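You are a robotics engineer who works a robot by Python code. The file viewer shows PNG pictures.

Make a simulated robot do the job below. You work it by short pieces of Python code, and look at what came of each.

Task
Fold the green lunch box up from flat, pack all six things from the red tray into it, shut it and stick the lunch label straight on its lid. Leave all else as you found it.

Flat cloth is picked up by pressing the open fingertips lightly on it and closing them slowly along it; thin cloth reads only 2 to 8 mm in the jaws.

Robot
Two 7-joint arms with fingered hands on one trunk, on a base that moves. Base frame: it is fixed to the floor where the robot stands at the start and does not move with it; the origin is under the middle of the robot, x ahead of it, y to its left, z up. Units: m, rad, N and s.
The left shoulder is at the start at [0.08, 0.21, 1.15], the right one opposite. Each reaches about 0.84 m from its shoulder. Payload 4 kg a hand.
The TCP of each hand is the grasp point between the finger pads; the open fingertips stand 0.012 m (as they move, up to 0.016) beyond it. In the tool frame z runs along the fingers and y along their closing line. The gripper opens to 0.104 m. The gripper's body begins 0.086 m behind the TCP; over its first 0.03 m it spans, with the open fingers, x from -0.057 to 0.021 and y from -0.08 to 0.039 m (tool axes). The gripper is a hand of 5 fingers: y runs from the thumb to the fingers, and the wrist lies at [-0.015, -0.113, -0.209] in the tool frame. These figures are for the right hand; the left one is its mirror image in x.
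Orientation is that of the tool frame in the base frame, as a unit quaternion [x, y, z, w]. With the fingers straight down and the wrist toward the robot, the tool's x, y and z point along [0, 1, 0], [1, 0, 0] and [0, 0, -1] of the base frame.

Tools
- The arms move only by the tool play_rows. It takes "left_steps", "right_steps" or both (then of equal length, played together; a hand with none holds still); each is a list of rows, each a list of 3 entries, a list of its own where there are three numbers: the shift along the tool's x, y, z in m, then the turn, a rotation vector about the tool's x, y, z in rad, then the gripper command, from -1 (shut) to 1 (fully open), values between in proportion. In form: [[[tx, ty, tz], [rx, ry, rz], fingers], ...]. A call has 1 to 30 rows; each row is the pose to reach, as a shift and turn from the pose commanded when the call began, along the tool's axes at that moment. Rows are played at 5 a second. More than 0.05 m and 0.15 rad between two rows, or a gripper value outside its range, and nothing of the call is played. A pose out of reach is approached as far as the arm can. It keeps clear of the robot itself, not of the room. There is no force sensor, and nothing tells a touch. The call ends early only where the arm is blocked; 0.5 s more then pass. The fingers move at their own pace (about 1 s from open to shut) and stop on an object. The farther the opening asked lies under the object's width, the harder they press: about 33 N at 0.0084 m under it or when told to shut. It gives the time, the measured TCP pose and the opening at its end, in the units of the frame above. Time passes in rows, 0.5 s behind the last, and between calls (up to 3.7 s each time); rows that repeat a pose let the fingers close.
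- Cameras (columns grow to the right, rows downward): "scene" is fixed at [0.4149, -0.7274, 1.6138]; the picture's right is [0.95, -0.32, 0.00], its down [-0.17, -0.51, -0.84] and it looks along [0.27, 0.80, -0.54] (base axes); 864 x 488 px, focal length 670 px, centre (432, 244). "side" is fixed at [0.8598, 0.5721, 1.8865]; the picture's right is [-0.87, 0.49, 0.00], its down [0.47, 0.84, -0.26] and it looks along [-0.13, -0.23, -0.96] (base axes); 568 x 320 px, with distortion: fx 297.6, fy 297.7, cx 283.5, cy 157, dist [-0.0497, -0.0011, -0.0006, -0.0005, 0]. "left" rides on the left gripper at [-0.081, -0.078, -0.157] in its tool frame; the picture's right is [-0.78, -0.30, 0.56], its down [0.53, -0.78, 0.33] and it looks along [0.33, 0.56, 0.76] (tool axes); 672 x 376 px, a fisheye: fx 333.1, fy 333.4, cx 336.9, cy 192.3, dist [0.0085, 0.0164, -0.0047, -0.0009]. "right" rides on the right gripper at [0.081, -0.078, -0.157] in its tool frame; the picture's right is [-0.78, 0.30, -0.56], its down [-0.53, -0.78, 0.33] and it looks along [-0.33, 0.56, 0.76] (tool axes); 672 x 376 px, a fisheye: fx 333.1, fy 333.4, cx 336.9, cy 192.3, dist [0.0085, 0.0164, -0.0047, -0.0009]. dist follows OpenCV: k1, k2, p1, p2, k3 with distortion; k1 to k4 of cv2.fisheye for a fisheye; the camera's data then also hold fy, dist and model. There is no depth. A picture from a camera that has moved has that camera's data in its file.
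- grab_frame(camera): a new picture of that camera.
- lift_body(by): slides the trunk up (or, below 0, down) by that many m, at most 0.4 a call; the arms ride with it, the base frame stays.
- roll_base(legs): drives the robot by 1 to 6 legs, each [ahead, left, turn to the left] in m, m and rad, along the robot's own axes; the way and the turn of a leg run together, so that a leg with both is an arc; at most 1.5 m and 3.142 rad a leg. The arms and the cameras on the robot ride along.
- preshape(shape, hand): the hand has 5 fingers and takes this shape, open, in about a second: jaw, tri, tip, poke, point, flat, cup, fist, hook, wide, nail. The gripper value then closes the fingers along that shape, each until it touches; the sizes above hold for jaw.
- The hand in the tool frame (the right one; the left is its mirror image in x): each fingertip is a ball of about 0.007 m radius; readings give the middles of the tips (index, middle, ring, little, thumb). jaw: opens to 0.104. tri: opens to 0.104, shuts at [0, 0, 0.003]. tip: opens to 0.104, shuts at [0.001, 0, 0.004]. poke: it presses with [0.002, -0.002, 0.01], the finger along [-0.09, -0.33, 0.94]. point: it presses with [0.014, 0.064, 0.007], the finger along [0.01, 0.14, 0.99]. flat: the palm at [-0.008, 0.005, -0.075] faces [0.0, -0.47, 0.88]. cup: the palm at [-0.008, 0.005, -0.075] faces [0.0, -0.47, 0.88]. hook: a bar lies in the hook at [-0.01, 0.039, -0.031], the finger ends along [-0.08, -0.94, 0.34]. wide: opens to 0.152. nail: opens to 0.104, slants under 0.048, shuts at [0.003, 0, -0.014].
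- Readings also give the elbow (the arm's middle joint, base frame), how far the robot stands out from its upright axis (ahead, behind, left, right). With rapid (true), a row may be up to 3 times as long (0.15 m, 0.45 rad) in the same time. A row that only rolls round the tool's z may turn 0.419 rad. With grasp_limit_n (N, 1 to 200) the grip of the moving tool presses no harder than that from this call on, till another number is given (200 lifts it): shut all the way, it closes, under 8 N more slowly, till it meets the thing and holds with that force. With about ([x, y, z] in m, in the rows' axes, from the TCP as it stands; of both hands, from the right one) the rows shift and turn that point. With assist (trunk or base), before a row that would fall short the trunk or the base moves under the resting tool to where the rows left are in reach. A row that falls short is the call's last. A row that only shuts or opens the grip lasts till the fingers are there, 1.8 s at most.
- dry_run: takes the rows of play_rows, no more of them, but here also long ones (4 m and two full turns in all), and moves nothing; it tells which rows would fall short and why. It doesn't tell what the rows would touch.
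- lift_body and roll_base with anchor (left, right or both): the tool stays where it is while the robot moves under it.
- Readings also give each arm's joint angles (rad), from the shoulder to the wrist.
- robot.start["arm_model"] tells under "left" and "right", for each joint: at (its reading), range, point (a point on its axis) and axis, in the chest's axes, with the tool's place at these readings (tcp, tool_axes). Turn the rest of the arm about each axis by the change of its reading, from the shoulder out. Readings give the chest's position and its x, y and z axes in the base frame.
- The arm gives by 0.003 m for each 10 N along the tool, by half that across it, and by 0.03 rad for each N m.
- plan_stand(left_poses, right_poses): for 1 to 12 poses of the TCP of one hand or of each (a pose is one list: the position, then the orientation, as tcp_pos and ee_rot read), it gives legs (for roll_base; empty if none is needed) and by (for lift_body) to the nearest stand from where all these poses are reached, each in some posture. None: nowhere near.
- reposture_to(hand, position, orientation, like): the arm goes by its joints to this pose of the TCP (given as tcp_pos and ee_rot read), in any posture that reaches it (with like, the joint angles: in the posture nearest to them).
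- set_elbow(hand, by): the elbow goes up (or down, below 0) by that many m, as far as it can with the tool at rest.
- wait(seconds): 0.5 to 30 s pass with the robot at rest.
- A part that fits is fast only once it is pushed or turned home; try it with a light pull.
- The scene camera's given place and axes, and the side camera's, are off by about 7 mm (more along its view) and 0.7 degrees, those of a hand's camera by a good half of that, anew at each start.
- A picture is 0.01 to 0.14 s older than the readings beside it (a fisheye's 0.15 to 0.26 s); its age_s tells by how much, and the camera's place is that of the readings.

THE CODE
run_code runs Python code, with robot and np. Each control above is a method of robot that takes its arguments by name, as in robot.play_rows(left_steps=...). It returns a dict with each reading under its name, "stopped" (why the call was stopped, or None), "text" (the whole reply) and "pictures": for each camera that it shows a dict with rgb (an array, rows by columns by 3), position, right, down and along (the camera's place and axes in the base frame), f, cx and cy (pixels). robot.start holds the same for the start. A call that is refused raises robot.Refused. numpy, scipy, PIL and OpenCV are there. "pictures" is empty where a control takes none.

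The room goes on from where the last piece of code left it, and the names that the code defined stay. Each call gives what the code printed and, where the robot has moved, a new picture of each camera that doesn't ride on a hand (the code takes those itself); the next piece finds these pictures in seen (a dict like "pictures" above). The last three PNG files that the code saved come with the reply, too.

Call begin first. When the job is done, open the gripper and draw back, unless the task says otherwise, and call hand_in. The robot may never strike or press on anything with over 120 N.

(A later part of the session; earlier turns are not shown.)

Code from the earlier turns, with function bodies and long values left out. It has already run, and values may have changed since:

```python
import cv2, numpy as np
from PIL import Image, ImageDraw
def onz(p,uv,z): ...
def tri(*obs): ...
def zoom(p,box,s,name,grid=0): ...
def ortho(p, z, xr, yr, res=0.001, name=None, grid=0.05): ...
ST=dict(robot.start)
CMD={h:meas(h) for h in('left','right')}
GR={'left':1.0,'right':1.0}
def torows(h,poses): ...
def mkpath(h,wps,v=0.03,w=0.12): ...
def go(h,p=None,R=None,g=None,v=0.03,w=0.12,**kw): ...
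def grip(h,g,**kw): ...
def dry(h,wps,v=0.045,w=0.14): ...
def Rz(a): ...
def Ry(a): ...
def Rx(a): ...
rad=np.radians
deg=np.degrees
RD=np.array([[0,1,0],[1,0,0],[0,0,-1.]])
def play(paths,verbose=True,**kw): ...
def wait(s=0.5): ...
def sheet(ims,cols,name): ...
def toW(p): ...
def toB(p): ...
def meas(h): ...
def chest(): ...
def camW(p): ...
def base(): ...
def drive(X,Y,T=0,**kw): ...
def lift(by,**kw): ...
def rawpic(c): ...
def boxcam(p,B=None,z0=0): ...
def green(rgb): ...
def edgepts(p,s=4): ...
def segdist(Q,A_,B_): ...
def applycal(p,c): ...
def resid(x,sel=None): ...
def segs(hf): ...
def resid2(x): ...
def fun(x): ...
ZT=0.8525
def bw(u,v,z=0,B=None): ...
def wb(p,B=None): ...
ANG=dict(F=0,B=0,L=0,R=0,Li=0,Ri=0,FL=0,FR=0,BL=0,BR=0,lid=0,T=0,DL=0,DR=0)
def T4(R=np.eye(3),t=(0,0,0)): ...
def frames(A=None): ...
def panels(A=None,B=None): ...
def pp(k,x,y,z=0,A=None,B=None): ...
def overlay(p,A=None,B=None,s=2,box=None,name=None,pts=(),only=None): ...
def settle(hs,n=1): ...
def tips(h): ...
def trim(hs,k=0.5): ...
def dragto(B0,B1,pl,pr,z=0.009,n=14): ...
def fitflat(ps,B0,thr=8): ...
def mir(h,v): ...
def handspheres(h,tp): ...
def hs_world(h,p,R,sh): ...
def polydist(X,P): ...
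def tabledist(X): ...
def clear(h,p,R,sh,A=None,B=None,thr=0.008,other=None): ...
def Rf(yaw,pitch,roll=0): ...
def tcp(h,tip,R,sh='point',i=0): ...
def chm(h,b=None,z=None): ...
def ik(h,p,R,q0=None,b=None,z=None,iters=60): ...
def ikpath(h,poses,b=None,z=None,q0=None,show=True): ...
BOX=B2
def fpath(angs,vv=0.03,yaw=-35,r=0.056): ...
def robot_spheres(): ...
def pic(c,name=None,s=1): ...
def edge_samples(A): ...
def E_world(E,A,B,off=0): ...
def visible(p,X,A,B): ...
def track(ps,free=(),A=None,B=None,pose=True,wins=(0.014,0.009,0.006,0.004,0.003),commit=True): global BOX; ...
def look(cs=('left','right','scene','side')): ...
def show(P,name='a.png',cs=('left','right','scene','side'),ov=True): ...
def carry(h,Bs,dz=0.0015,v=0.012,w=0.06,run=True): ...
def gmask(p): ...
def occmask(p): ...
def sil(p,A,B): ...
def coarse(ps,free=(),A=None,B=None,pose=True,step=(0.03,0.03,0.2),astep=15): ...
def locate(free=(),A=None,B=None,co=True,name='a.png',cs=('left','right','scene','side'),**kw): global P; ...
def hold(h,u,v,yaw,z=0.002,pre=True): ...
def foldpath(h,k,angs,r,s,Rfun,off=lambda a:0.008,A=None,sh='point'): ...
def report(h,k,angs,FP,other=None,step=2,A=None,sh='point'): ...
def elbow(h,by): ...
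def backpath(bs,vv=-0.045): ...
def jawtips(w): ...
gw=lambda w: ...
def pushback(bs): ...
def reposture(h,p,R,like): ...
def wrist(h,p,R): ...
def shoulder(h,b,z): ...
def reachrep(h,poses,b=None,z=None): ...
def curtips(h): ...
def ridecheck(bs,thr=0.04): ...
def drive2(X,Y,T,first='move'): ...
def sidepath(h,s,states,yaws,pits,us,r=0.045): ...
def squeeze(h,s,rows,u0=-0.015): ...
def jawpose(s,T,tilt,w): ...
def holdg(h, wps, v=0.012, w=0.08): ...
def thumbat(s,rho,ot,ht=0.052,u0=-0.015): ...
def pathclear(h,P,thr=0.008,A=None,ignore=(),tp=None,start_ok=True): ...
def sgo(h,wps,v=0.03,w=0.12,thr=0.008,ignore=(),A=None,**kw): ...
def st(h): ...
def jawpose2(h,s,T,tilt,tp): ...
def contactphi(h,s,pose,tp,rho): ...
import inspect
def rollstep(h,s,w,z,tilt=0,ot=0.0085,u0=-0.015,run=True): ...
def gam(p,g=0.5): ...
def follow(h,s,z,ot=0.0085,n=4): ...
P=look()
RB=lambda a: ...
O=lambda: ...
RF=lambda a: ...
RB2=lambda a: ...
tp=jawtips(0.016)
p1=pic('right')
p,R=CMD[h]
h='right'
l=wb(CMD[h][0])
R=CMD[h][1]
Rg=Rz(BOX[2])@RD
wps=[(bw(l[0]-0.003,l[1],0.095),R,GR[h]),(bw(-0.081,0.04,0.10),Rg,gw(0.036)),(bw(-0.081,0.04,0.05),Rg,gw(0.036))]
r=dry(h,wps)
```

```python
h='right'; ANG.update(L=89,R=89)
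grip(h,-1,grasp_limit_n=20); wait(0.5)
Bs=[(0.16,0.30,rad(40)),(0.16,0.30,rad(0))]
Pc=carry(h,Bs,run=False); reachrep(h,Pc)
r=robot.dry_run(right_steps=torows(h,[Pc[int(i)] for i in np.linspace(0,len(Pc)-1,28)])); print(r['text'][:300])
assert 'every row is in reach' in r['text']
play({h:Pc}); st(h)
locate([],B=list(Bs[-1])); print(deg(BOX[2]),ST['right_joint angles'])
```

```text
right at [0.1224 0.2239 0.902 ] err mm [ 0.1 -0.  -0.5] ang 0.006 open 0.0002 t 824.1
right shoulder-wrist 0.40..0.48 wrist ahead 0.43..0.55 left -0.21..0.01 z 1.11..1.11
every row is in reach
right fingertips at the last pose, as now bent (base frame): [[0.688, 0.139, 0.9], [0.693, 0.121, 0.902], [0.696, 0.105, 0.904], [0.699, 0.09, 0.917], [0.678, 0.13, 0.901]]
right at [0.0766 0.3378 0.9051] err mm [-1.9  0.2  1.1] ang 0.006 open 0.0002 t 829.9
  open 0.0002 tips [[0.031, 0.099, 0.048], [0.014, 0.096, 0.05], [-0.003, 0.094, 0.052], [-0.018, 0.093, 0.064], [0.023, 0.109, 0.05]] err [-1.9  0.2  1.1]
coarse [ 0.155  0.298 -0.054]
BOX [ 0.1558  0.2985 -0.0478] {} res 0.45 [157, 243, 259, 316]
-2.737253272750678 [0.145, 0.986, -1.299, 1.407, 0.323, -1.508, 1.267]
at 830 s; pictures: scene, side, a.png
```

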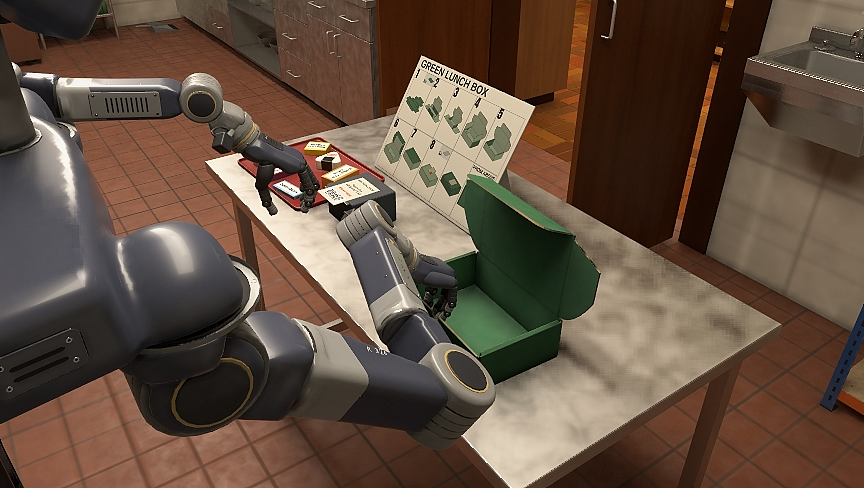

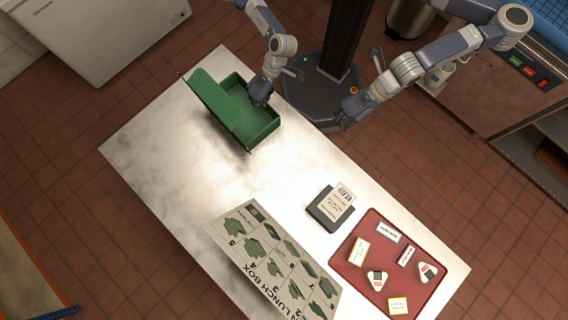

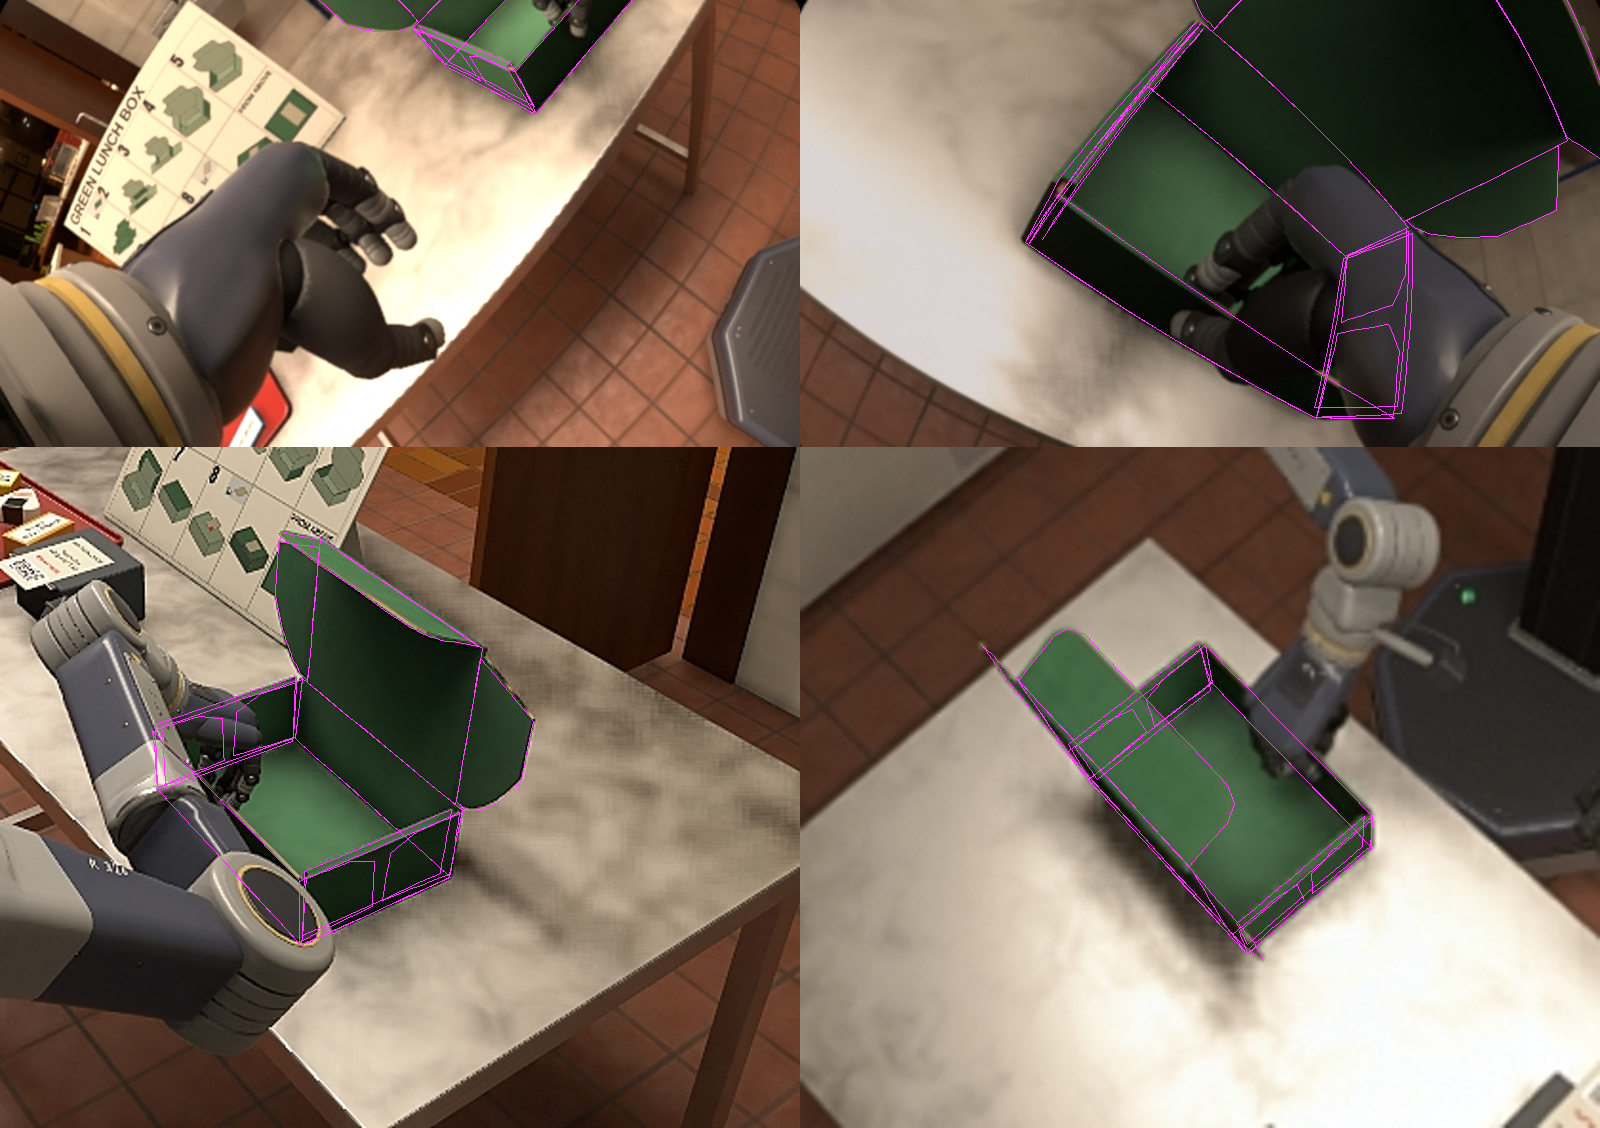

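```python
h='right'; grip(h,gw(0.036),grasp_limit_n=200); wait(0.5); locate(['F','B','lid'],co=False,name=None)
p,R=CMD[h]; l=wb(p)
wps=[(bw(l[0],l[1],0.105),R),(np.array([-0.02,0.20,ZT+0.13]),RD),(np.array([-0.09,0.05,ZT+0.14]),Rz(rad(10))@RD)]
reachrep(h,mkpath(h,wps)); r=dry(h,wps); assert 'every row is in reach' in r['text']
sgo(h,wps,v=0.03,thr=0.005); print(ST['right_joint angles'])
lift(0.06)
print(meas('left')[0],meas('right')[0])
drive2(-0.44,0.80,0,first='turn') if False else None
print(ridecheck([[base()[0],base()[1],0],[-0.45,0.78,0]]))
```

```text
right at [0.0781 0.3372 0.9052] err mm [-0.4 -0.4  1.2] ang 0.004 open 0.0333 t 832.4
BOX [ 0.1546  0.2977 -0.0509] {'F': 86.2, 'B': 86.3, 'lid': 1.2} res 0.42 [152, 242, 252, 329]
right shoulder-wrist 0.16..0.43 wrist ahead 0.23..0.44 left -0.26..0.01 z 1.14..1.20
every row is in reach
right fingertips at the last pose, as now bent (base frame): [[0.624, -0.176, 0.988], [0.631, -0.191, 0.988], [0.638, -0.206, 0.992], [0.647, -0.219, 1.004], [0.58, -0.203, 0.987]]
right at [-0.092   0.0518  0.9905] err mm [-2.   1.8 -2. ] ang 0.007 open 0.0333 t 836.7
[1.688, 0.913, -1.583, 2.473, 0.745, -1.52, 0.569]
chest [0.1926, -0.1066, 1.2938] None
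[-0.0459  0.5988  1.085 ] [-0.0896  0.0507  1.0506]
ride: clear
True
at 838 s; pictures: scene, side
```

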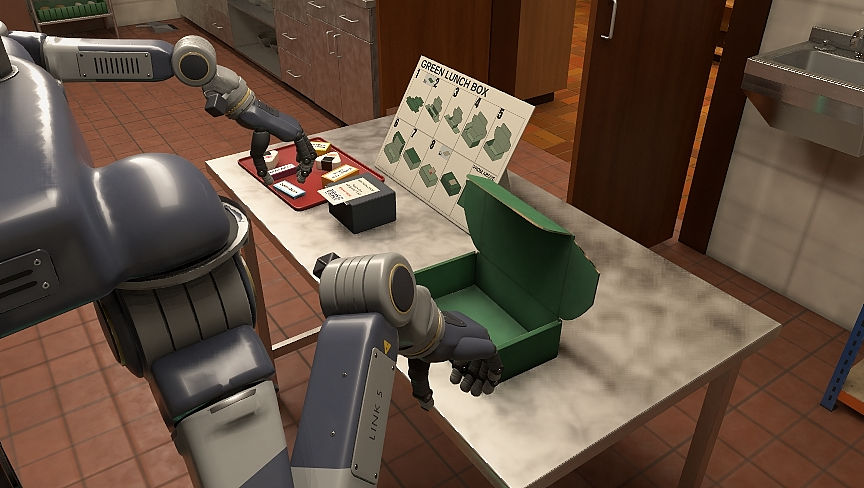

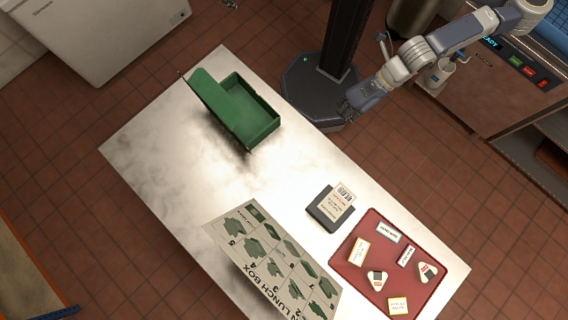

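```python
drive2(-0.45,0.80,0,first='turn')
print(meas('left')[0],meas('right')[0],ST['left_joint angles'])
h='left'; grip(h,1.0)
PT=[]
for i,(p,R) in enumerate([(np.array([0.08,1.16,ZT+0.17]),Rz(rad(-10))@Ry(rad(15))@RD),(np.array([0.06,1.02,ZT+0.15]),Rz(rad(10))@Ry(rad(12))@RD)]):
    reachrep(h,[(p,R)]); sgo(h,[(p,R)],v=0.04,thr=0.03); wait(0.6); PT.append(pic('left',f'{"ab"[i]}.png',2))
Psc=pic('scene'); Psd=pic('side'); Prt=pic('right','c.png',2)
```

```text
ride: clear
base [-0.4489  0.7995 -0.0035] None
[0.0175 1.0827 1.0844] [-0.11    0.5495  1.0514] [1.381, 1.665, -1.635, 1.861, 1.667, -0.834, -0.044]
left at [0.0162 1.0851 1.0845] err mm [-1.3  2.3  0.1] ang 0.003 open 0.0992 t 845.1
left shoulder-wrist 0.43..0.43 wrist ahead 0.48..0.48 left 0.39..0.39 z 1.25..1.25
left at [0.0802 1.1593 1.0221] err mm [ 0.2 -0.7 -0.4] ang 0.003 open 0.0992 t 847.2
left shoulder-wrist 0.36..0.36 wrist ahead 0.44..0.44 left 0.23..0.23 z 1.23..1.23
left at [0.0594 1.02   1.006 ] err mm [-0.6  0.   3.5] ang 0.007 open 0.0992 t 849.8
at 850 s; pictures: scene, side, a.png, b.png, c.png
```

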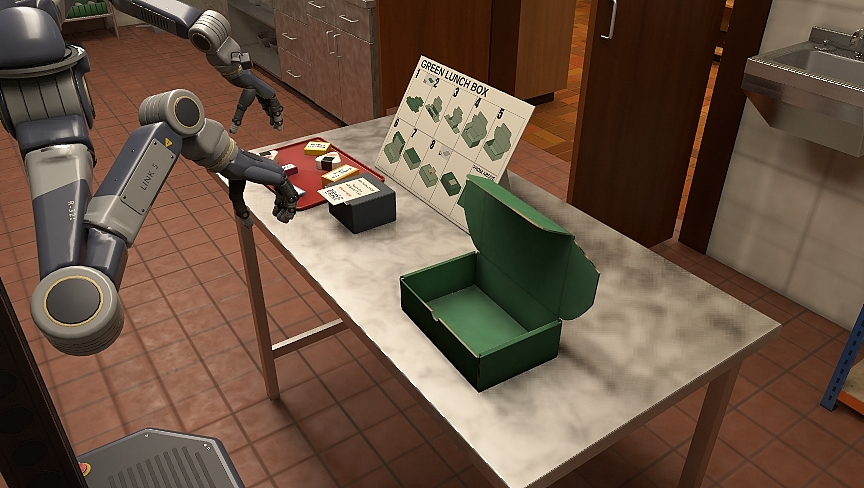

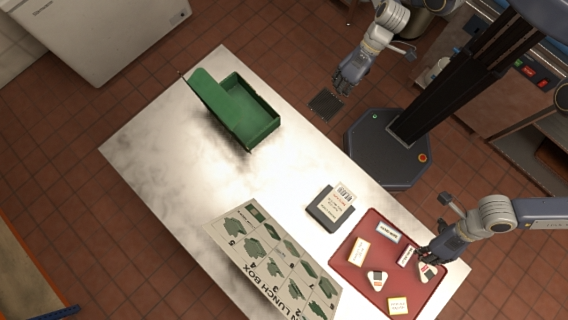

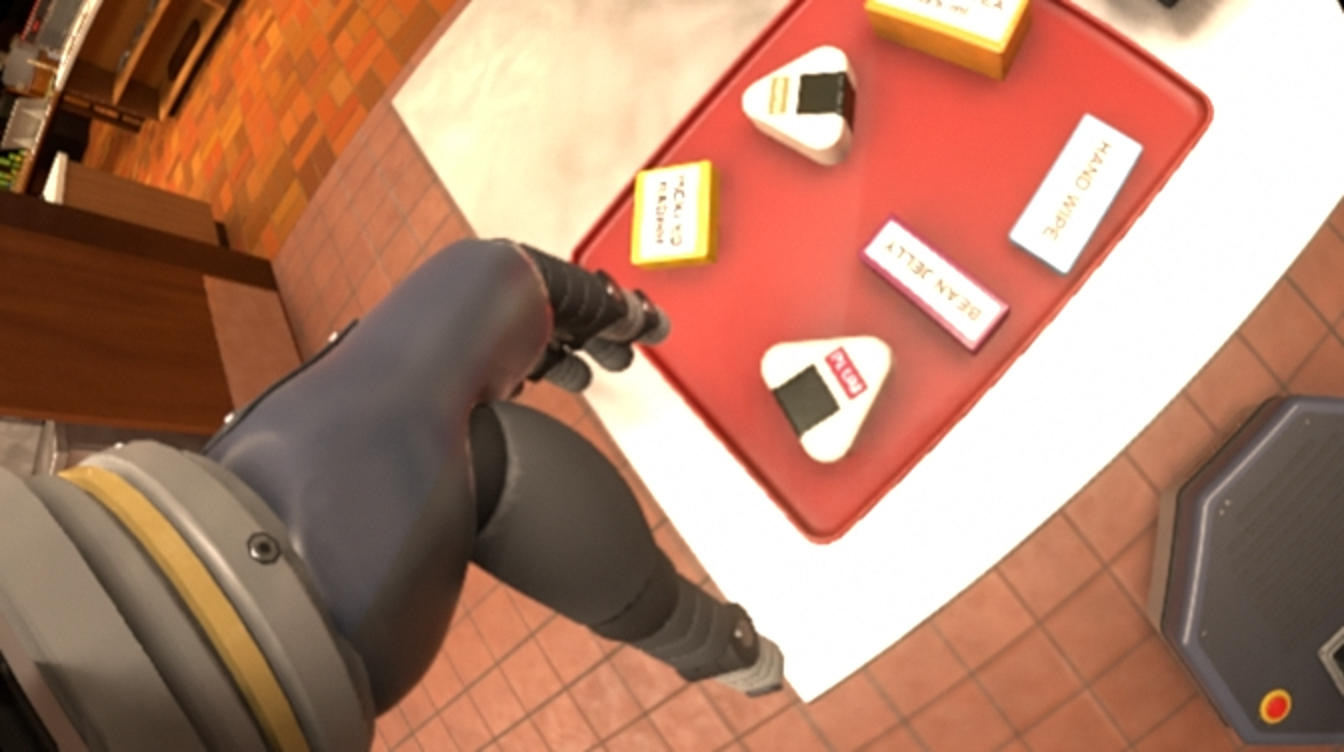

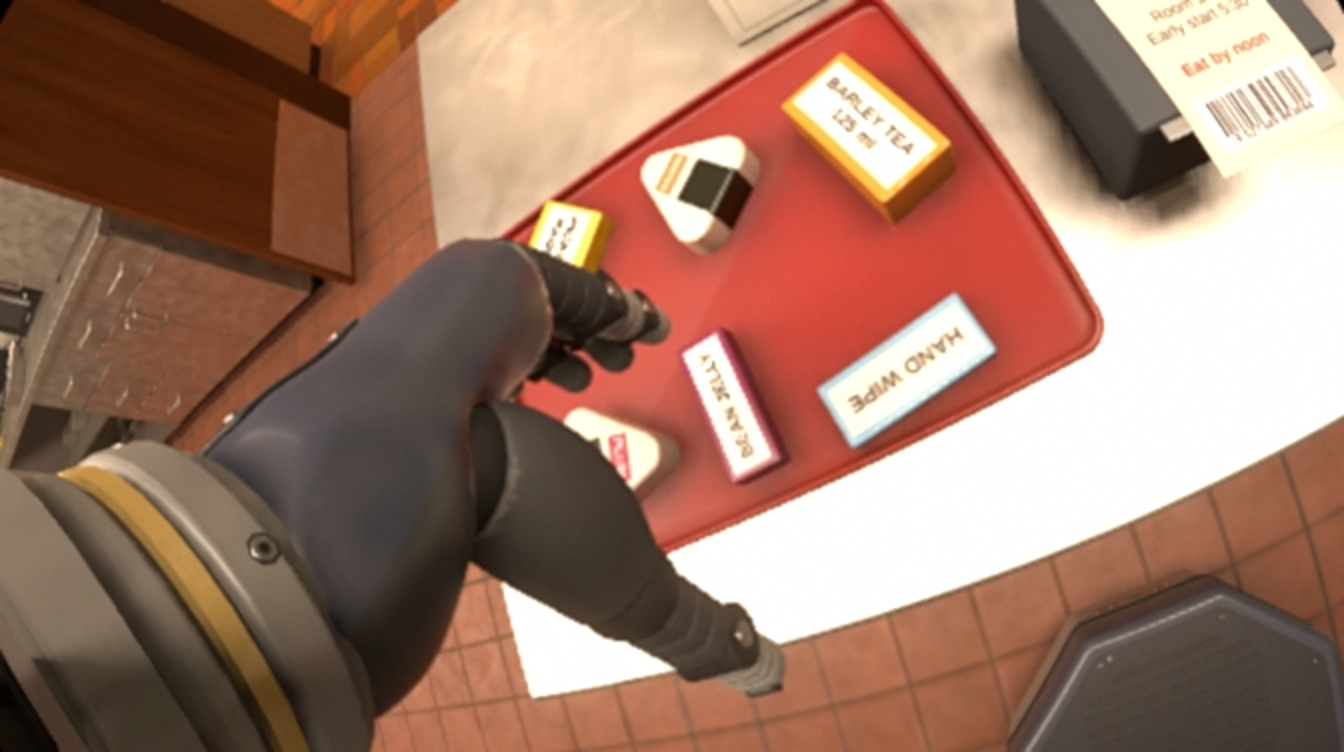

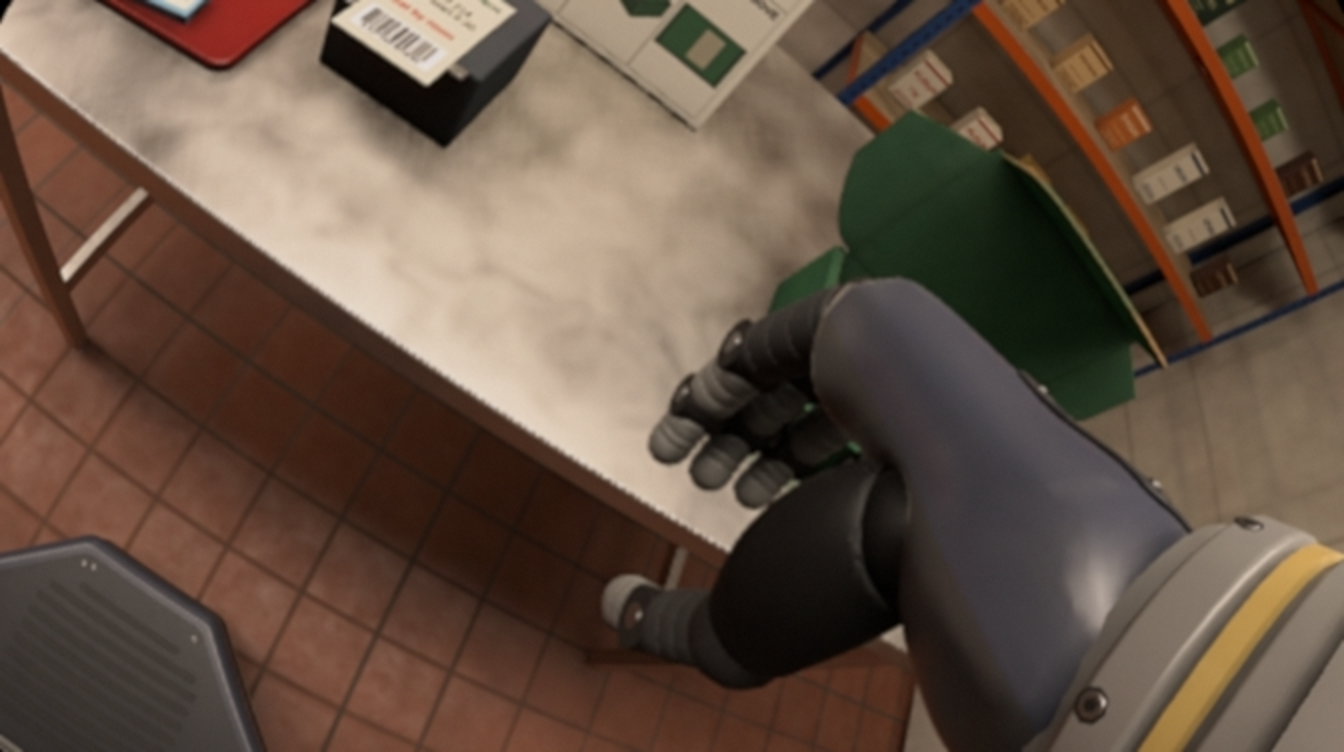

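```python
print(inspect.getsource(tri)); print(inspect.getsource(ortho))
C={'wipe':([(1088,113),(1143,147),(1066,272),(1008,238)],[(956,293),(997,349),(855,447),(818,391)]),
'jelly':([(892,219),(1010,308),(976,350),(862,253)],[(720,329),(782,461),(736,481),(681,353)]),
'radish':([(635,171),(712,160)],[(547,200),(602,212)]),
'tea':([(866,5),(1001,52)],[(783,105),(884,203)]),
'salmon':([(802,74),(845,72),(838,113),(795,114)],[(700,157),(738,172),(712,212),(677,197)])}
for k,(a,b) in C.items():
    for ua,ub in zip(a,b):
        r=tri([(PT[0],(ua[0]/2-.25,ua[1]/2-.25)),(PT[1],(ub[0]/2-.25,ub[1]/2-.25))]); print(k,r)
```

```text
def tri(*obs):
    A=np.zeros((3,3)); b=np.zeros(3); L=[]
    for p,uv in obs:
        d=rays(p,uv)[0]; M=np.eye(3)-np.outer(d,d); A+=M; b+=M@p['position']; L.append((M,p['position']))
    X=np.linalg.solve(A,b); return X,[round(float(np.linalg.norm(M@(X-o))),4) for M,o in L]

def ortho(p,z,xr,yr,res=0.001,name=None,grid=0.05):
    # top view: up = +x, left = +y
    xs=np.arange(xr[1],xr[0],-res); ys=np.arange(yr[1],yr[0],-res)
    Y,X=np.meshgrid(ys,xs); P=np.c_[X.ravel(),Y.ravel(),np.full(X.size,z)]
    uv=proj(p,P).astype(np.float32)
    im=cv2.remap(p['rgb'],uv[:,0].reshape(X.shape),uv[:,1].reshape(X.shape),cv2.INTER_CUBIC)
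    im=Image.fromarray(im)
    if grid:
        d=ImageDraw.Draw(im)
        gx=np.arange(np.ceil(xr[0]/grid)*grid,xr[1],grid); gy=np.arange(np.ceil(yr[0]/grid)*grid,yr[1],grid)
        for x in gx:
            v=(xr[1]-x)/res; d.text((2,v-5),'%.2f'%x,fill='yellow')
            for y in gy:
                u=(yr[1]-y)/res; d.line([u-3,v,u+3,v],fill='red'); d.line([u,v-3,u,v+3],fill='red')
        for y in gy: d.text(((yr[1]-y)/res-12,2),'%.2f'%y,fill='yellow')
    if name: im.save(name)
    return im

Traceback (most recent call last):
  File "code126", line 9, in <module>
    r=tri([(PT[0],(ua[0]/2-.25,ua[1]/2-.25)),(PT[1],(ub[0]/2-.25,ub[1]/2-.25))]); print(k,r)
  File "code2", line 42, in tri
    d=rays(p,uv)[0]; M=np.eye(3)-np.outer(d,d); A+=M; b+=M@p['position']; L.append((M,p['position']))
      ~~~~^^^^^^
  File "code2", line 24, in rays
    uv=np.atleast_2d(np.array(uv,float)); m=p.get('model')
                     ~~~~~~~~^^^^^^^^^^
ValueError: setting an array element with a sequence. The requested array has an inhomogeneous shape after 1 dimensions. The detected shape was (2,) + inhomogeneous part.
at 850 s; pictures: none, as the robot has not moved
```

```python
for k,(a,b) in C.items():
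    for ua,ub in zip(a,b):
        X,e=tri((PT[0],(ua[0]/2-.25,ua[1]/2-.25)),(PT[1],(ub[0]/2-.25,ub[1]/2-.25))); print(k,np.round(X-[0,0,0.8515],4),e)
def orthos(ps,z,xr,yr,res,name,grid=0.02):
    ims=[ortho(p,z,xr,yr,res,None,grid) for p in ps]; S=Image.new('RGB',(sum(i.width for i in ims),ims[0].height)); x=0
    for i in ims: S.paste(i,(x,0)); x+=i.width
    S.save(name)
orthos(PT,0.8515+0.03,(0.03,0.33),(0.85,1.21),0.00045,'a.png',0.02)
```

```text
wipe [0.1192 0.9231 0.018 ] [0.0001, 0.0001]
wipe [0.0866 0.916  0.0159] [0.0004, 0.0004]
wipe [0.0706 0.9966 0.0145] [0.0001, 0.0001]
wipe [0.1039 1.005  0.0129] [0.0002, 0.0002]
jelly [0.1533 1.0415 0.0192] [0.0005, 0.0005]
jelly [0.0763 1.0317 0.0217] [0.0002, 0.0002]
jelly [0.0743 1.0581 0.0211] [0.0009, 0.0009]
jelly [0.1499 1.0658 0.0219] [0.0001, 0.0001]
radish [0.2915 1.1249 0.0218] [0.0012, 0.0012]
radish [0.2553 1.0869 0.0241] [0.0002, 0.0002]
tea [0.2472 0.9597 0.0386] [0.0003, 0.0003]
tea [0.1687 0.9362 0.0381] [0.0004, 0.0004]
salmon [0.2478 1.0149 0.0323] [0.0, 0.0]
salmon [0.2283 0.9985 0.0313] [0.001, 0.001]
salmon [0.2124 1.0198 0.0323] [0.0006, 0.0006]
salmon [0.2318 1.0357 0.0321] [0.0001, 0.0001]
at 850 s; pictures: a.png
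```

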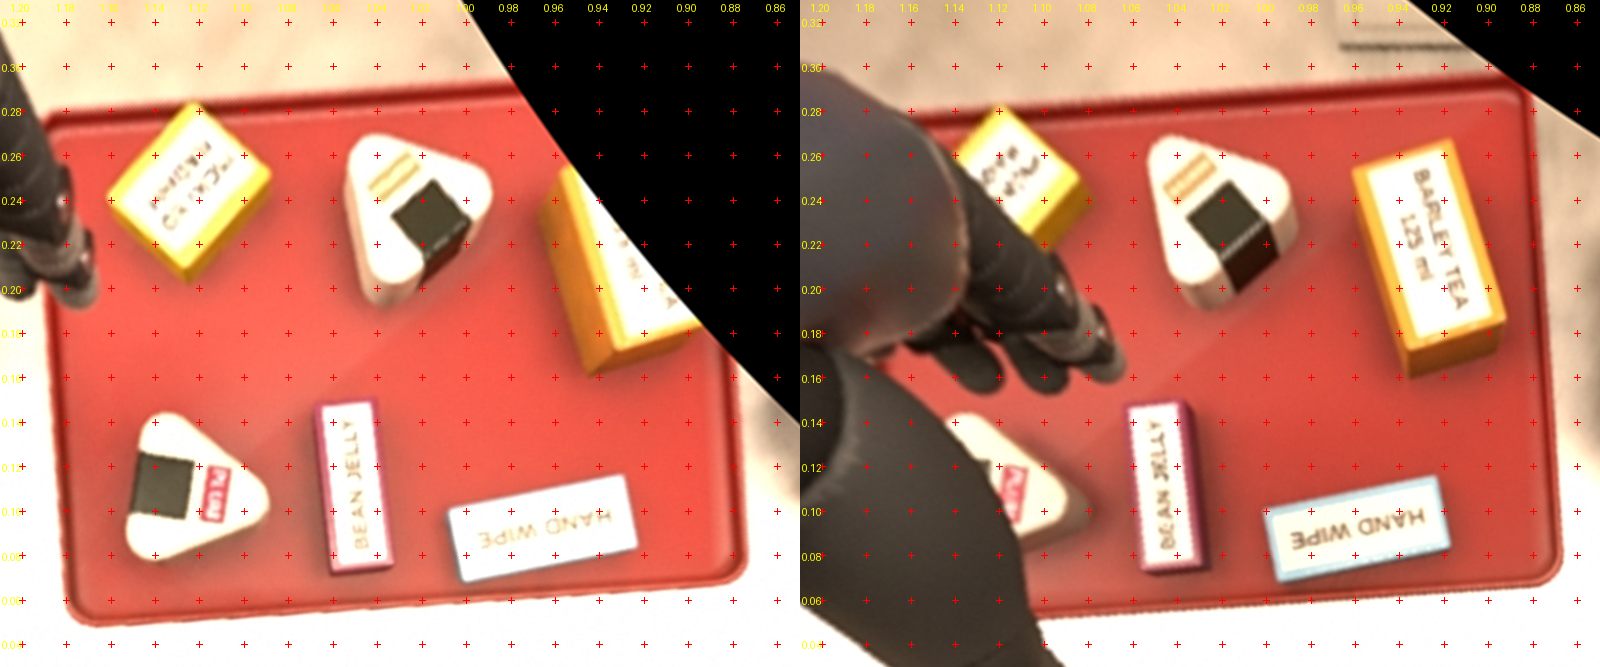

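```python
Z0=0.8515
def top(p,uvs,hz): return onz(p,[(u/2-.25,v/2-.25) for u,v in uvs],Z0+hz)[:,:2]
def rectfit(Q):
    c=Q.mean(0); e1=(Q[1]-Q[0]+Q[2]-Q[3])/2; e2=(Q[3]-Q[0]+Q[2]-Q[1])/2
    if np.linalg.norm(e1)<np.linalg.norm(e2): e1,e2=e2,e1
    a=np.arctan2(e1[1],e1[0]); a2=np.arctan2(e2[1],e2[0])+np.pi/2; a=a+((a2-a+np.pi/2)%np.pi-np.pi/2)*0.3
    return c.round(4),round(float(deg(a)%180),1),round(float(np.linalg.norm(e1)),4),round(float(np.linalg.norm(e2)),4)
print('wipe',rectfit(top(PT[0],C['wipe'][0],0.015)),rectfit(top(PT[1],C['wipe'][1],0.015)))
print('jelly',rectfit(top(PT[0],C['jelly'][0],0.021)),rectfit(top(PT[1],C['jelly'][1],0.021)))
print('radish',rectfit(top(PT[0],[(635,171),(712,160),(707,260),(630,265)],0.024)))
print('tea',rectfit(top(PT[1],[(783,105),(884,203),(951,146),(840,53)],0.038)))
orthos([PT[0],PT[1]],Z0+0.032,(0.06,0.29),(0.98,1.17),0.00025,'a.png',0.01)
orthos([PT[0],PT[1]],Z0+0.015,(0.03,0.15),(0.88,1.09),0.00027,'b.png',0.01)
zoom(Psc,(225,125,410,245),6,'c.png');
```

```text
wipe (array([0.0951, 0.9599]), 101.4, 0.084, 0.0341) (array([0.0952, 0.96  ]), 102.1, 0.0828, 0.0337)
jelly (array([0.1131, 1.0493]), 6.4, 0.0767, 0.0254) (array([0.1137, 1.0493]), 5.7, 0.0765, 0.0258)
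radish (array([0.2504, 1.1264]), 137.3, 0.0616, 0.0513)
tea (array([0.2142, 0.9272]), 16.9, 0.0834, 0.0434)
at 850 s; pictures: a.png, b.png, c.png
```

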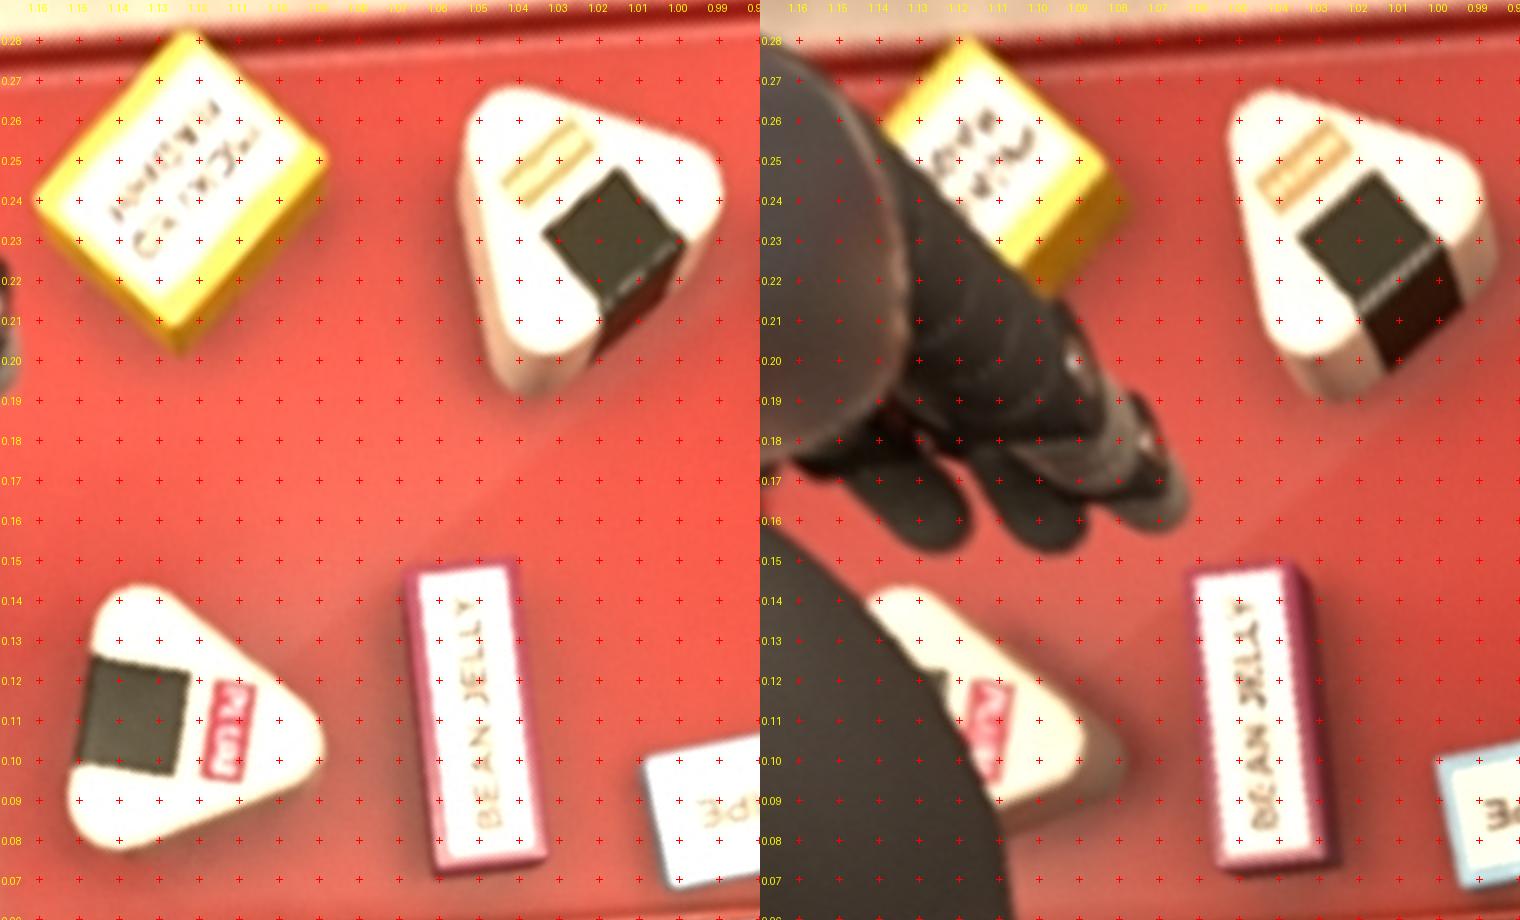

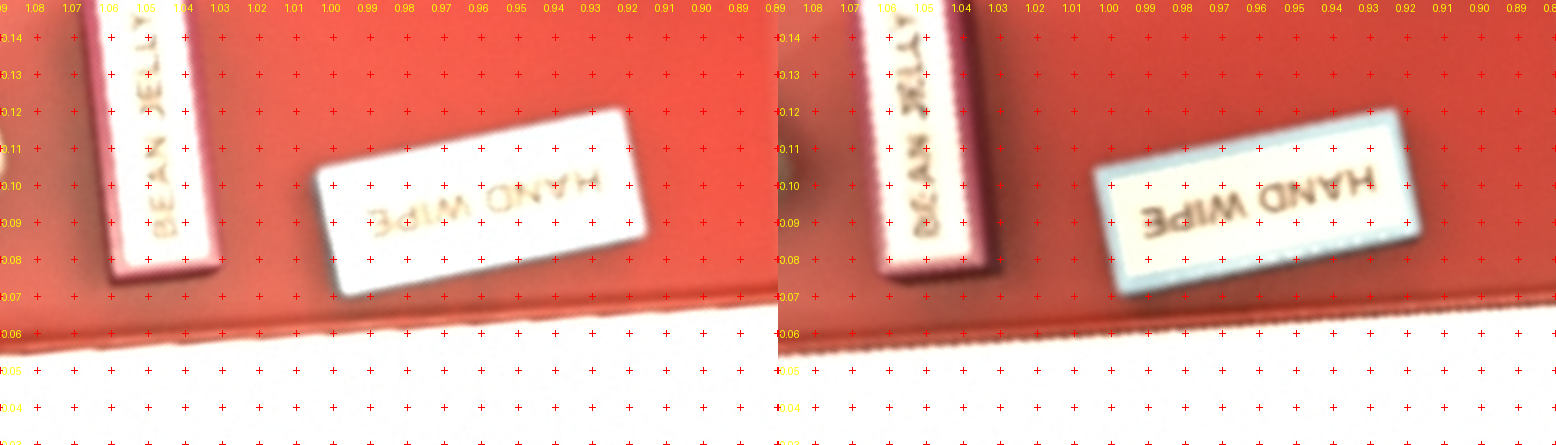

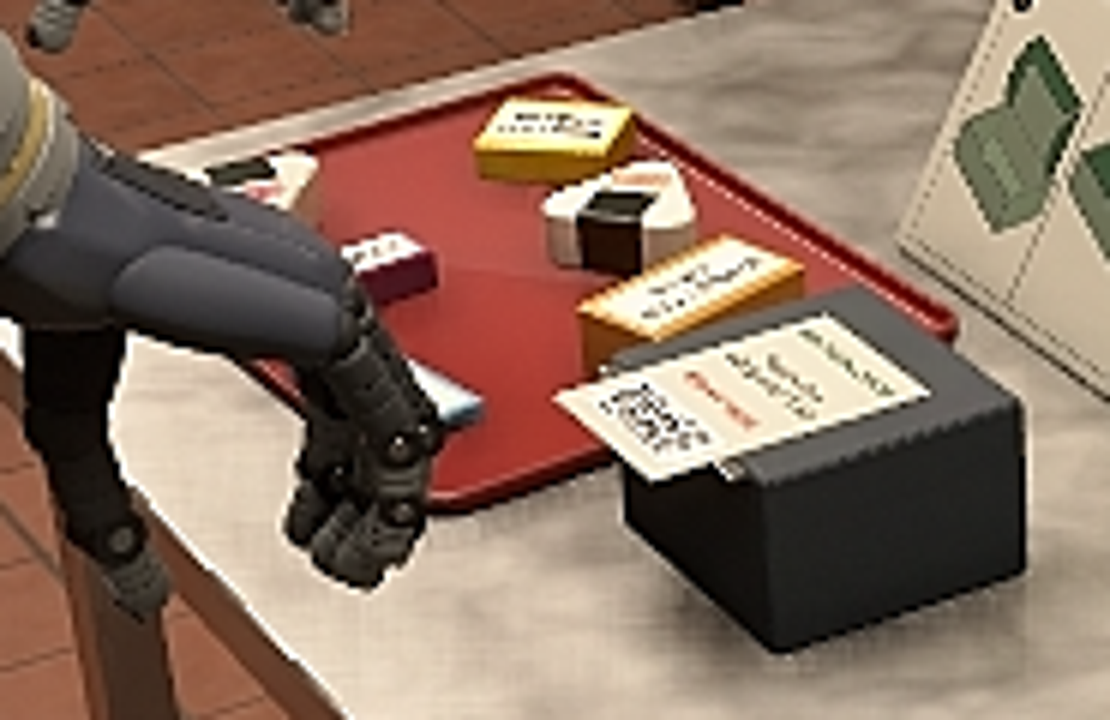

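```python
import time
FZ=0.0035   # tray floor above the table
def rpoly(L,W): return np.array([[L/2,W/2],[-L/2,W/2],[-L/2,-W/2],[L/2,-W/2]])
def tripoly():
    pts=[]
    for a in (180,300,60):   # flat faces +x
        c=0.0243*np.array([np.cos(rad(a)),np.sin(rad(a))])
        for b in (-60,-30,0,30,60): pts.append(c+0.0125*np.array([np.cos(rad(a+b)),np.sin(rad(a+b))]))
    return np.array(pts)
# item frame: x = closing direction (thumb -> fingers), y = to the left; origin = middle between the gripped faces
IT={'tea':dict(P=rpoly(0.0434,0.083),H=0.035,w=0.0434,c=(0.2142,0.9272),a=16.9-90,hz=0.022),
    'jelly':dict(P=rpoly(0.0256,0.0766),H=0.018,w=0.0256,c=(0.1134,1.0493),a=6-90,hz=0.014),
    'wipe':dict(P=rpoly(0.034,0.0835),H=0.0115,w=0.034,c=(0.0951,0.96),a=11.7,hz=0.0125),
    'radish':dict(P=rpoly(0.051,0.061),H=0.021,w=0.051,c=(0.250,1.1255),a=47.3,hz=0.015),
    'salmon':dict(P=tripoly()+[0.00605,0],H=0.0285,w=0.0615,c=tuple(np.array([0.237,1.0252])-0.00605*np.array([np.cos(rad(-19.5)),np.sin(rad(-19.5))])),a=-19.5,hz=0.019),
    'plum':dict(P=tripoly()+[0.00605,0],H=0.0285,w=0.0615,c=tuple(np.array([0.1092,1.1249])-0.00605*np.array([np.cos(rad(-38.9)),np.sin(rad(-38.9))])),a=-38.9,hz=0.019)}
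def R2(a): return np.array([[np.cos(a),-np.sin(a)],[np.sin(a),np.cos(a)]])
def grasp(k,s,tau): return np.array([0,s,IT[k]['hz']]),Rx(rad(tau))@RD
def planes(Q):
    E=np.roll(Q,-1,0)-Q; n=np.c_[E[:,1],-E[:,0]]; n/=np.linalg.norm(n,axis=1,keepdims=True)
    if ((Q.mean(0)-Q[0])@n[0])>0: n=-n
    return n,(n*Q).sum(1)
def prism_d(X,Q,z0,z1):
    n,d=planes(Q); a=(X[...,:2]@n.T-d).max(-1); b=np.maximum(X[...,2]-z1,z0-X[...,2])
    return np.hypot(np.maximum(a,0),np.maximum(b,0))+np.minimum(np.maximum(a,b),0)
def box_d(X):
    u,v,z=X[...,0],np.abs(X[...,1]),X[...,2]
    def c(a,b): return np.hypot(np.maximum(a,0),np.maximum(b,0))+np.minimum(np.maximum(a,b),0)
    f=c(u+0.0785+0.04*np.clip(z,0,0.072),z-0.0725); s=c(0.1125-v,z-0.0775); b=c(0.0785+0.045*np.clip(z,0,0.23)-u,z-0.23)
    a0=np.array([0.089,0.228]); a1=np.array([0.027,0.254]); q=np.stack([u,z],-1)-a0; t=np.clip(q@(a1-a0)/((a1-a0)@(a1-a0)),0,1); T=np.hypot(np.linalg.norm(q-t[...,None]*(a1-a0),axis=-1),np.maximum(v-0.111,0))-0.002
    return np.minimum(np.minimum(f,s),np.minimum(b,T))
HS={}
def hand_in_item(k,s,tau):
    key=(k,s,tau)
    if key not in HS:
        S,N=handspheres('left',jawtips(IT[k]['w']+0.009)); S=S[::2] ; p,R=grasp(k,s,tau); HS[key]=np.c_[p+S[:,:3]@R.T,S[:,3]]
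    return HS[key]
def evalplan(order,X,G,detail=False):
    placed=[]; out=[]
    for k,(u,v,a),(s,tau) in zip(order,X,G):
        Q=IT[k]['P']@R2(a).T+[u,v]; S=hand_in_item(k,s,tau); W=np.c_[S[:,:2]@R2(a).T+[u,v],S[:,2]+0.0015]; r=S[:,3]
        W4=W[None]+np.array([[0,0,dz] for dz in (0,0.03,0.06,0.08)])[:,None]
        cb=(box_d(W4)-r).min(); cw=min(Q[:,0].min()+0.069,0.0785-Q[:,0].max(),0.104-np.abs(Q[:,1]).max()); ci=ch=9; low=W[:,2]-r<0.04
        for Q2,H2 in placed:
            ch=min(ch,(prism_d(W[low],Q2,0,H2+0.0015)-r[low]).min()); n,d=planes(Q); n2,d2=planes(Q2); ci=min(ci,max((Q2@n.T-d).min(0).max(),(Q@n2.T-d2).min(0).max()))
        out.append((cb,cw,ch,ci)); placed.append((Q,IT[k]['H']))
    return np.array(out)
from scipy.optimize import minimize
rng=np.random.default_rng(0); res=[]; t0=time.time()
def score(o): return -np.log(np.exp(-np.minimum(o,0.03)*600).sum())/600
def trial(order,iters=500,X=None,G=None):
    if X is None:
        X=np.c_[rng.uniform(-0.04,0.04,len(order)),rng.uniform(-0.07,0.07,len(order)),rng.choice([0,-np.pi/2],len(order))]; G=[(-0.006,0) for k in order]
    best=score(evalplan(order,X,G))
    for it in range(iters):
        X2=X.copy(); G2=list(G); i=rng.integers(len(order)); m=rng.random(); sc=10**rng.uniform(-3,-1.3)
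        if m<0.7: X2[i]+=rng.normal(size=3)*[sc,sc,sc*15]; X2[i,2]=np.clip(X2[i,2],rad(-100),rad(25))
        elif m<0.8: X2[i]=[rng.uniform(-0.05,0.05),rng.uniform(-0.08,0.08),rng.choice([0,-np.pi/2])]; G2[i]=(G[i][0],rng.choice([0,12,24]))
        else:
            k=order[i]; ss=[0] if k in('salmon','plum') else ([-0.012,-0.006,0] if k=='radish' else [-0.018,-0.012,-0.006,0,0.006]); G2[i]=(float(rng.choice(ss)),int(rng.choice([-12,0,12] if k=='wipe' else [-12,0,12,24])))
        s_=score(evalplan(order,X2,G2))
        if s_>best: best,X,G=s_,X2,G2
    return best,order,X,G
t=time.time(); r=trial(['tea','salmon','plum','radish'],200); print(time.time()-t,r[0])
```

```text
1.4516229629516602 -0.008996437355892468
at 850 s; pictures: none, as the robot has not moved
```

```python
t0=time.time(); res=[]
while time.time()-t0<50:
    o=list(rng.permutation(['tea','salmon','plum','radish'])); res.append(trial(o,350))
res.sort(key=lambda r:-r[0]); print(len(res),[round(r[0]*1000,1) for r in res])
res=[trial(r[1],1000,r[2],r[3]) for r in res[:4]]; res.sort(key=lambda r:-r[0])
def showplans(res,name='a.png'):
    im=Image.new('RGB',(520*len(res),380),'white'); d=ImageDraw.Draw(im)
    for j,(sc,o,X,G) in enumerate(res):
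        f=lambda Q:[(260+520*j-q[1]*2000,190-q[0]*2000) for q in Q]
        d.polygon(f(rpoly(0.157,0.225)),outline='green')
        for i,(k,(u,v,a),g) in enumerate(zip(o,X,G)):
            d.polygon(f(IT[k]['P']@R2(a).T+[u,v]),outline='black'); d.text(f([(u,v)])[0],'%d %s'%(i,k),fill='red'); d.line(f([(u,v),(u+0.02*np.cos(a),v+0.02*np.sin(a))]),fill='blue')
        print(round(sc*1000,1),[(str(k),round(x[0],3),round(x[1],3),round(deg(x[2])),g) for k,x,g in zip(o,X.tolist(),G)],(evalplan(o,X,G).min(0)*1000).round(1))
    im.save(name)
showplans(res)
```

```text
34 [np.float64(-2.6), np.float64(-2.7), np.float64(-2.8), np.float64(-3.1), np.float64(-3.6), np.float64(-3.8), np.float64(-4.0), np.float64(-4.5), np.float64(-4.6), np.float64(-5.0), np.float64(-5.2), np.float64(-5.3), np.float64(-5.4), np.float64(-5.5), np.float64(-5.7), np.float64(-5.9), np.float64(-6.2), np.float64(-6.4), np.float64(-6.5), np.float64(-6.6), np.float64(-7.0), np.float64(-7.1), np.float64(-7.4), np.float64(-7.5), np.float64(-7.7), np.float64(-8.1), np.float64(-8.2), np.float64(-8.5), np.float64(-9.0), np.float64(-9.0), np.float64(-9.3), np.float64(-9.6), np.float64(-10.6), np.float64(-13.6)]
0.1 [('radish', -0.018, 0.063, -13, (0.0, 12)), ('plum', 0.018, 0.008, 25, (0.0, -12)), ('salmon', -0.043, -0.02, -60, (0.0, -12)), ('tea', 0.018, -0.057, -4, (-0.018, 12))] [ 3.8  3.5 12.8  1.7]
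-0.1 [('plum', 0.037, -0.047, -87, (0.0, 24)), ('salmon', -0.032, -0.042, -88, (0.0, 24)), ('tea', -0.019, 0.06, -61, (-0.018, 0)), ('radish', 0.018, 0.013, 18, (0.0, -12))] [1.8 3.1 5.4 2.3]
-1.0 [('salmon', 0.024, 0.057, -65, (0.0, 24)), ('plum', -0.037, 0.052, -78, (-0.006, np.int64(12))), ('tea', 0.02, -0.027, 4, (0.0, -12)), ('radish', -0.036, -0.047, -89, (0.0, 12))] [1.5 2.6 6.8 1.4]
-2.4 [('tea', -0.016, 0.023, -100, (0.006, 24)), ('radish', -0.034, -0.05, -84, (-0.012, 0)), ('salmon', 0.012, 0.076, -16, (0.0, 24)), ('plum', 0.02, -0.047, -55, (0.0, 24))] [0.4 0.6 1.5 0.4]
at 850 s; pictures: none, as the robot has not moved
```

```python
t0=time.time(); res3=[]
while time.time()-t0<40:
    o=[['tea','salmon','plum'],['salmon','tea','plum'],['salmon','plum','tea']][len(res3)%3]; res3.append(trial(o,350))
res3.sort(key=lambda r:-r[0]); print(len(res3),[round(float(r[0])*1000,1) for r in res3])
res3=[trial(r[1],1200,r[2],r[3]) for r in res3[:4]]; res3.sort(key=lambda r:-r[0])
showplans(res3[:3],'b.png'); showplans(res[:3],'c.png')
```

```text
52 [7.2, 6.1, 5.8, 4.8, 4.6, 4.5, 4.4, 4.1, 3.7, 3.6, 3.5, 3.4, 3.4, 2.6, 2.5, 2.4, 2.2, 2.2, 2.1, 2.0, 2.0, 2.0, 1.7, 1.7, 1.5, 1.3, 1.2, 1.2, 0.8, 0.5, 0.5, 0.4, 0.3, 0.3, 0.3, 0.3, -0.1, -0.2, -0.2, -0.4, -0.4, -0.7, -1.2, -1.2, -1.7, -2.3, -2.4, -2.7, -2.9, -3.1, -7.5, -8.0]
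8.0 [('tea', 0.018, 0.058, -72, (-0.018, 24)), ('salmon', -0.035, -0.002, -59, (0.0, -12)), ('plum', 0.028, -0.038, -87, (0.0, np.int64(24)))] [10.1 12.  11.3 11.9]
7.5 [('tea', -0.018, -0.014, -33, (0.006, 0)), ('salmon', 0.012, -0.068, 22, (0.0, -12)), ('plum', 0.005, 0.06, -5, (0.0, 24))] [10.7  9.9 13.4 10.6]
7.3 [('salmon', -0.013, 0.072, -30, (0.0, 12)), ('tea', -0.008, -0.002, -68, (-0.018, 0)), ('plum', 0.005, -0.06, -1, (0.0, 12))] [10.1 10.4 11.   9.7]
0.1 [('radish', -0.018, 0.063, -13, (0.0, 12)), ('plum', 0.018, 0.008, 25, (0.0, -12)), ('salmon', -0.043, -0.02, -60, (0.0, -12)), ('tea', 0.018, -0.057, -4, (-0.018, 12))] [ 3.8  3.5 12.8  1.7]
-0.1 [('plum', 0.037, -0.047, -87, (0.0, 24)), ('salmon', -0.032, -0.042, -88, (0.0, 24)), ('tea', -0.019, 0.06, -61, (-0.018, 0)), ('radish', 0.018, 0.013, 18, (0.0, -12))] [1.8 3.1 5.4 2.3]
-1.0 [('salmon', 0.024, 0.057, -65, (0.0, 24)), ('plum', -0.037, 0.052, -78, (-0.006, np.int64(12))), ('tea', 0.02, -0.027, 4, (0.0, -12)), ('radish', -0.036, -0.047, -89, (0.0, 12))] [1.5 2.6 6.8 1.4]
at 850 s; pictures: b.png, c.png
```

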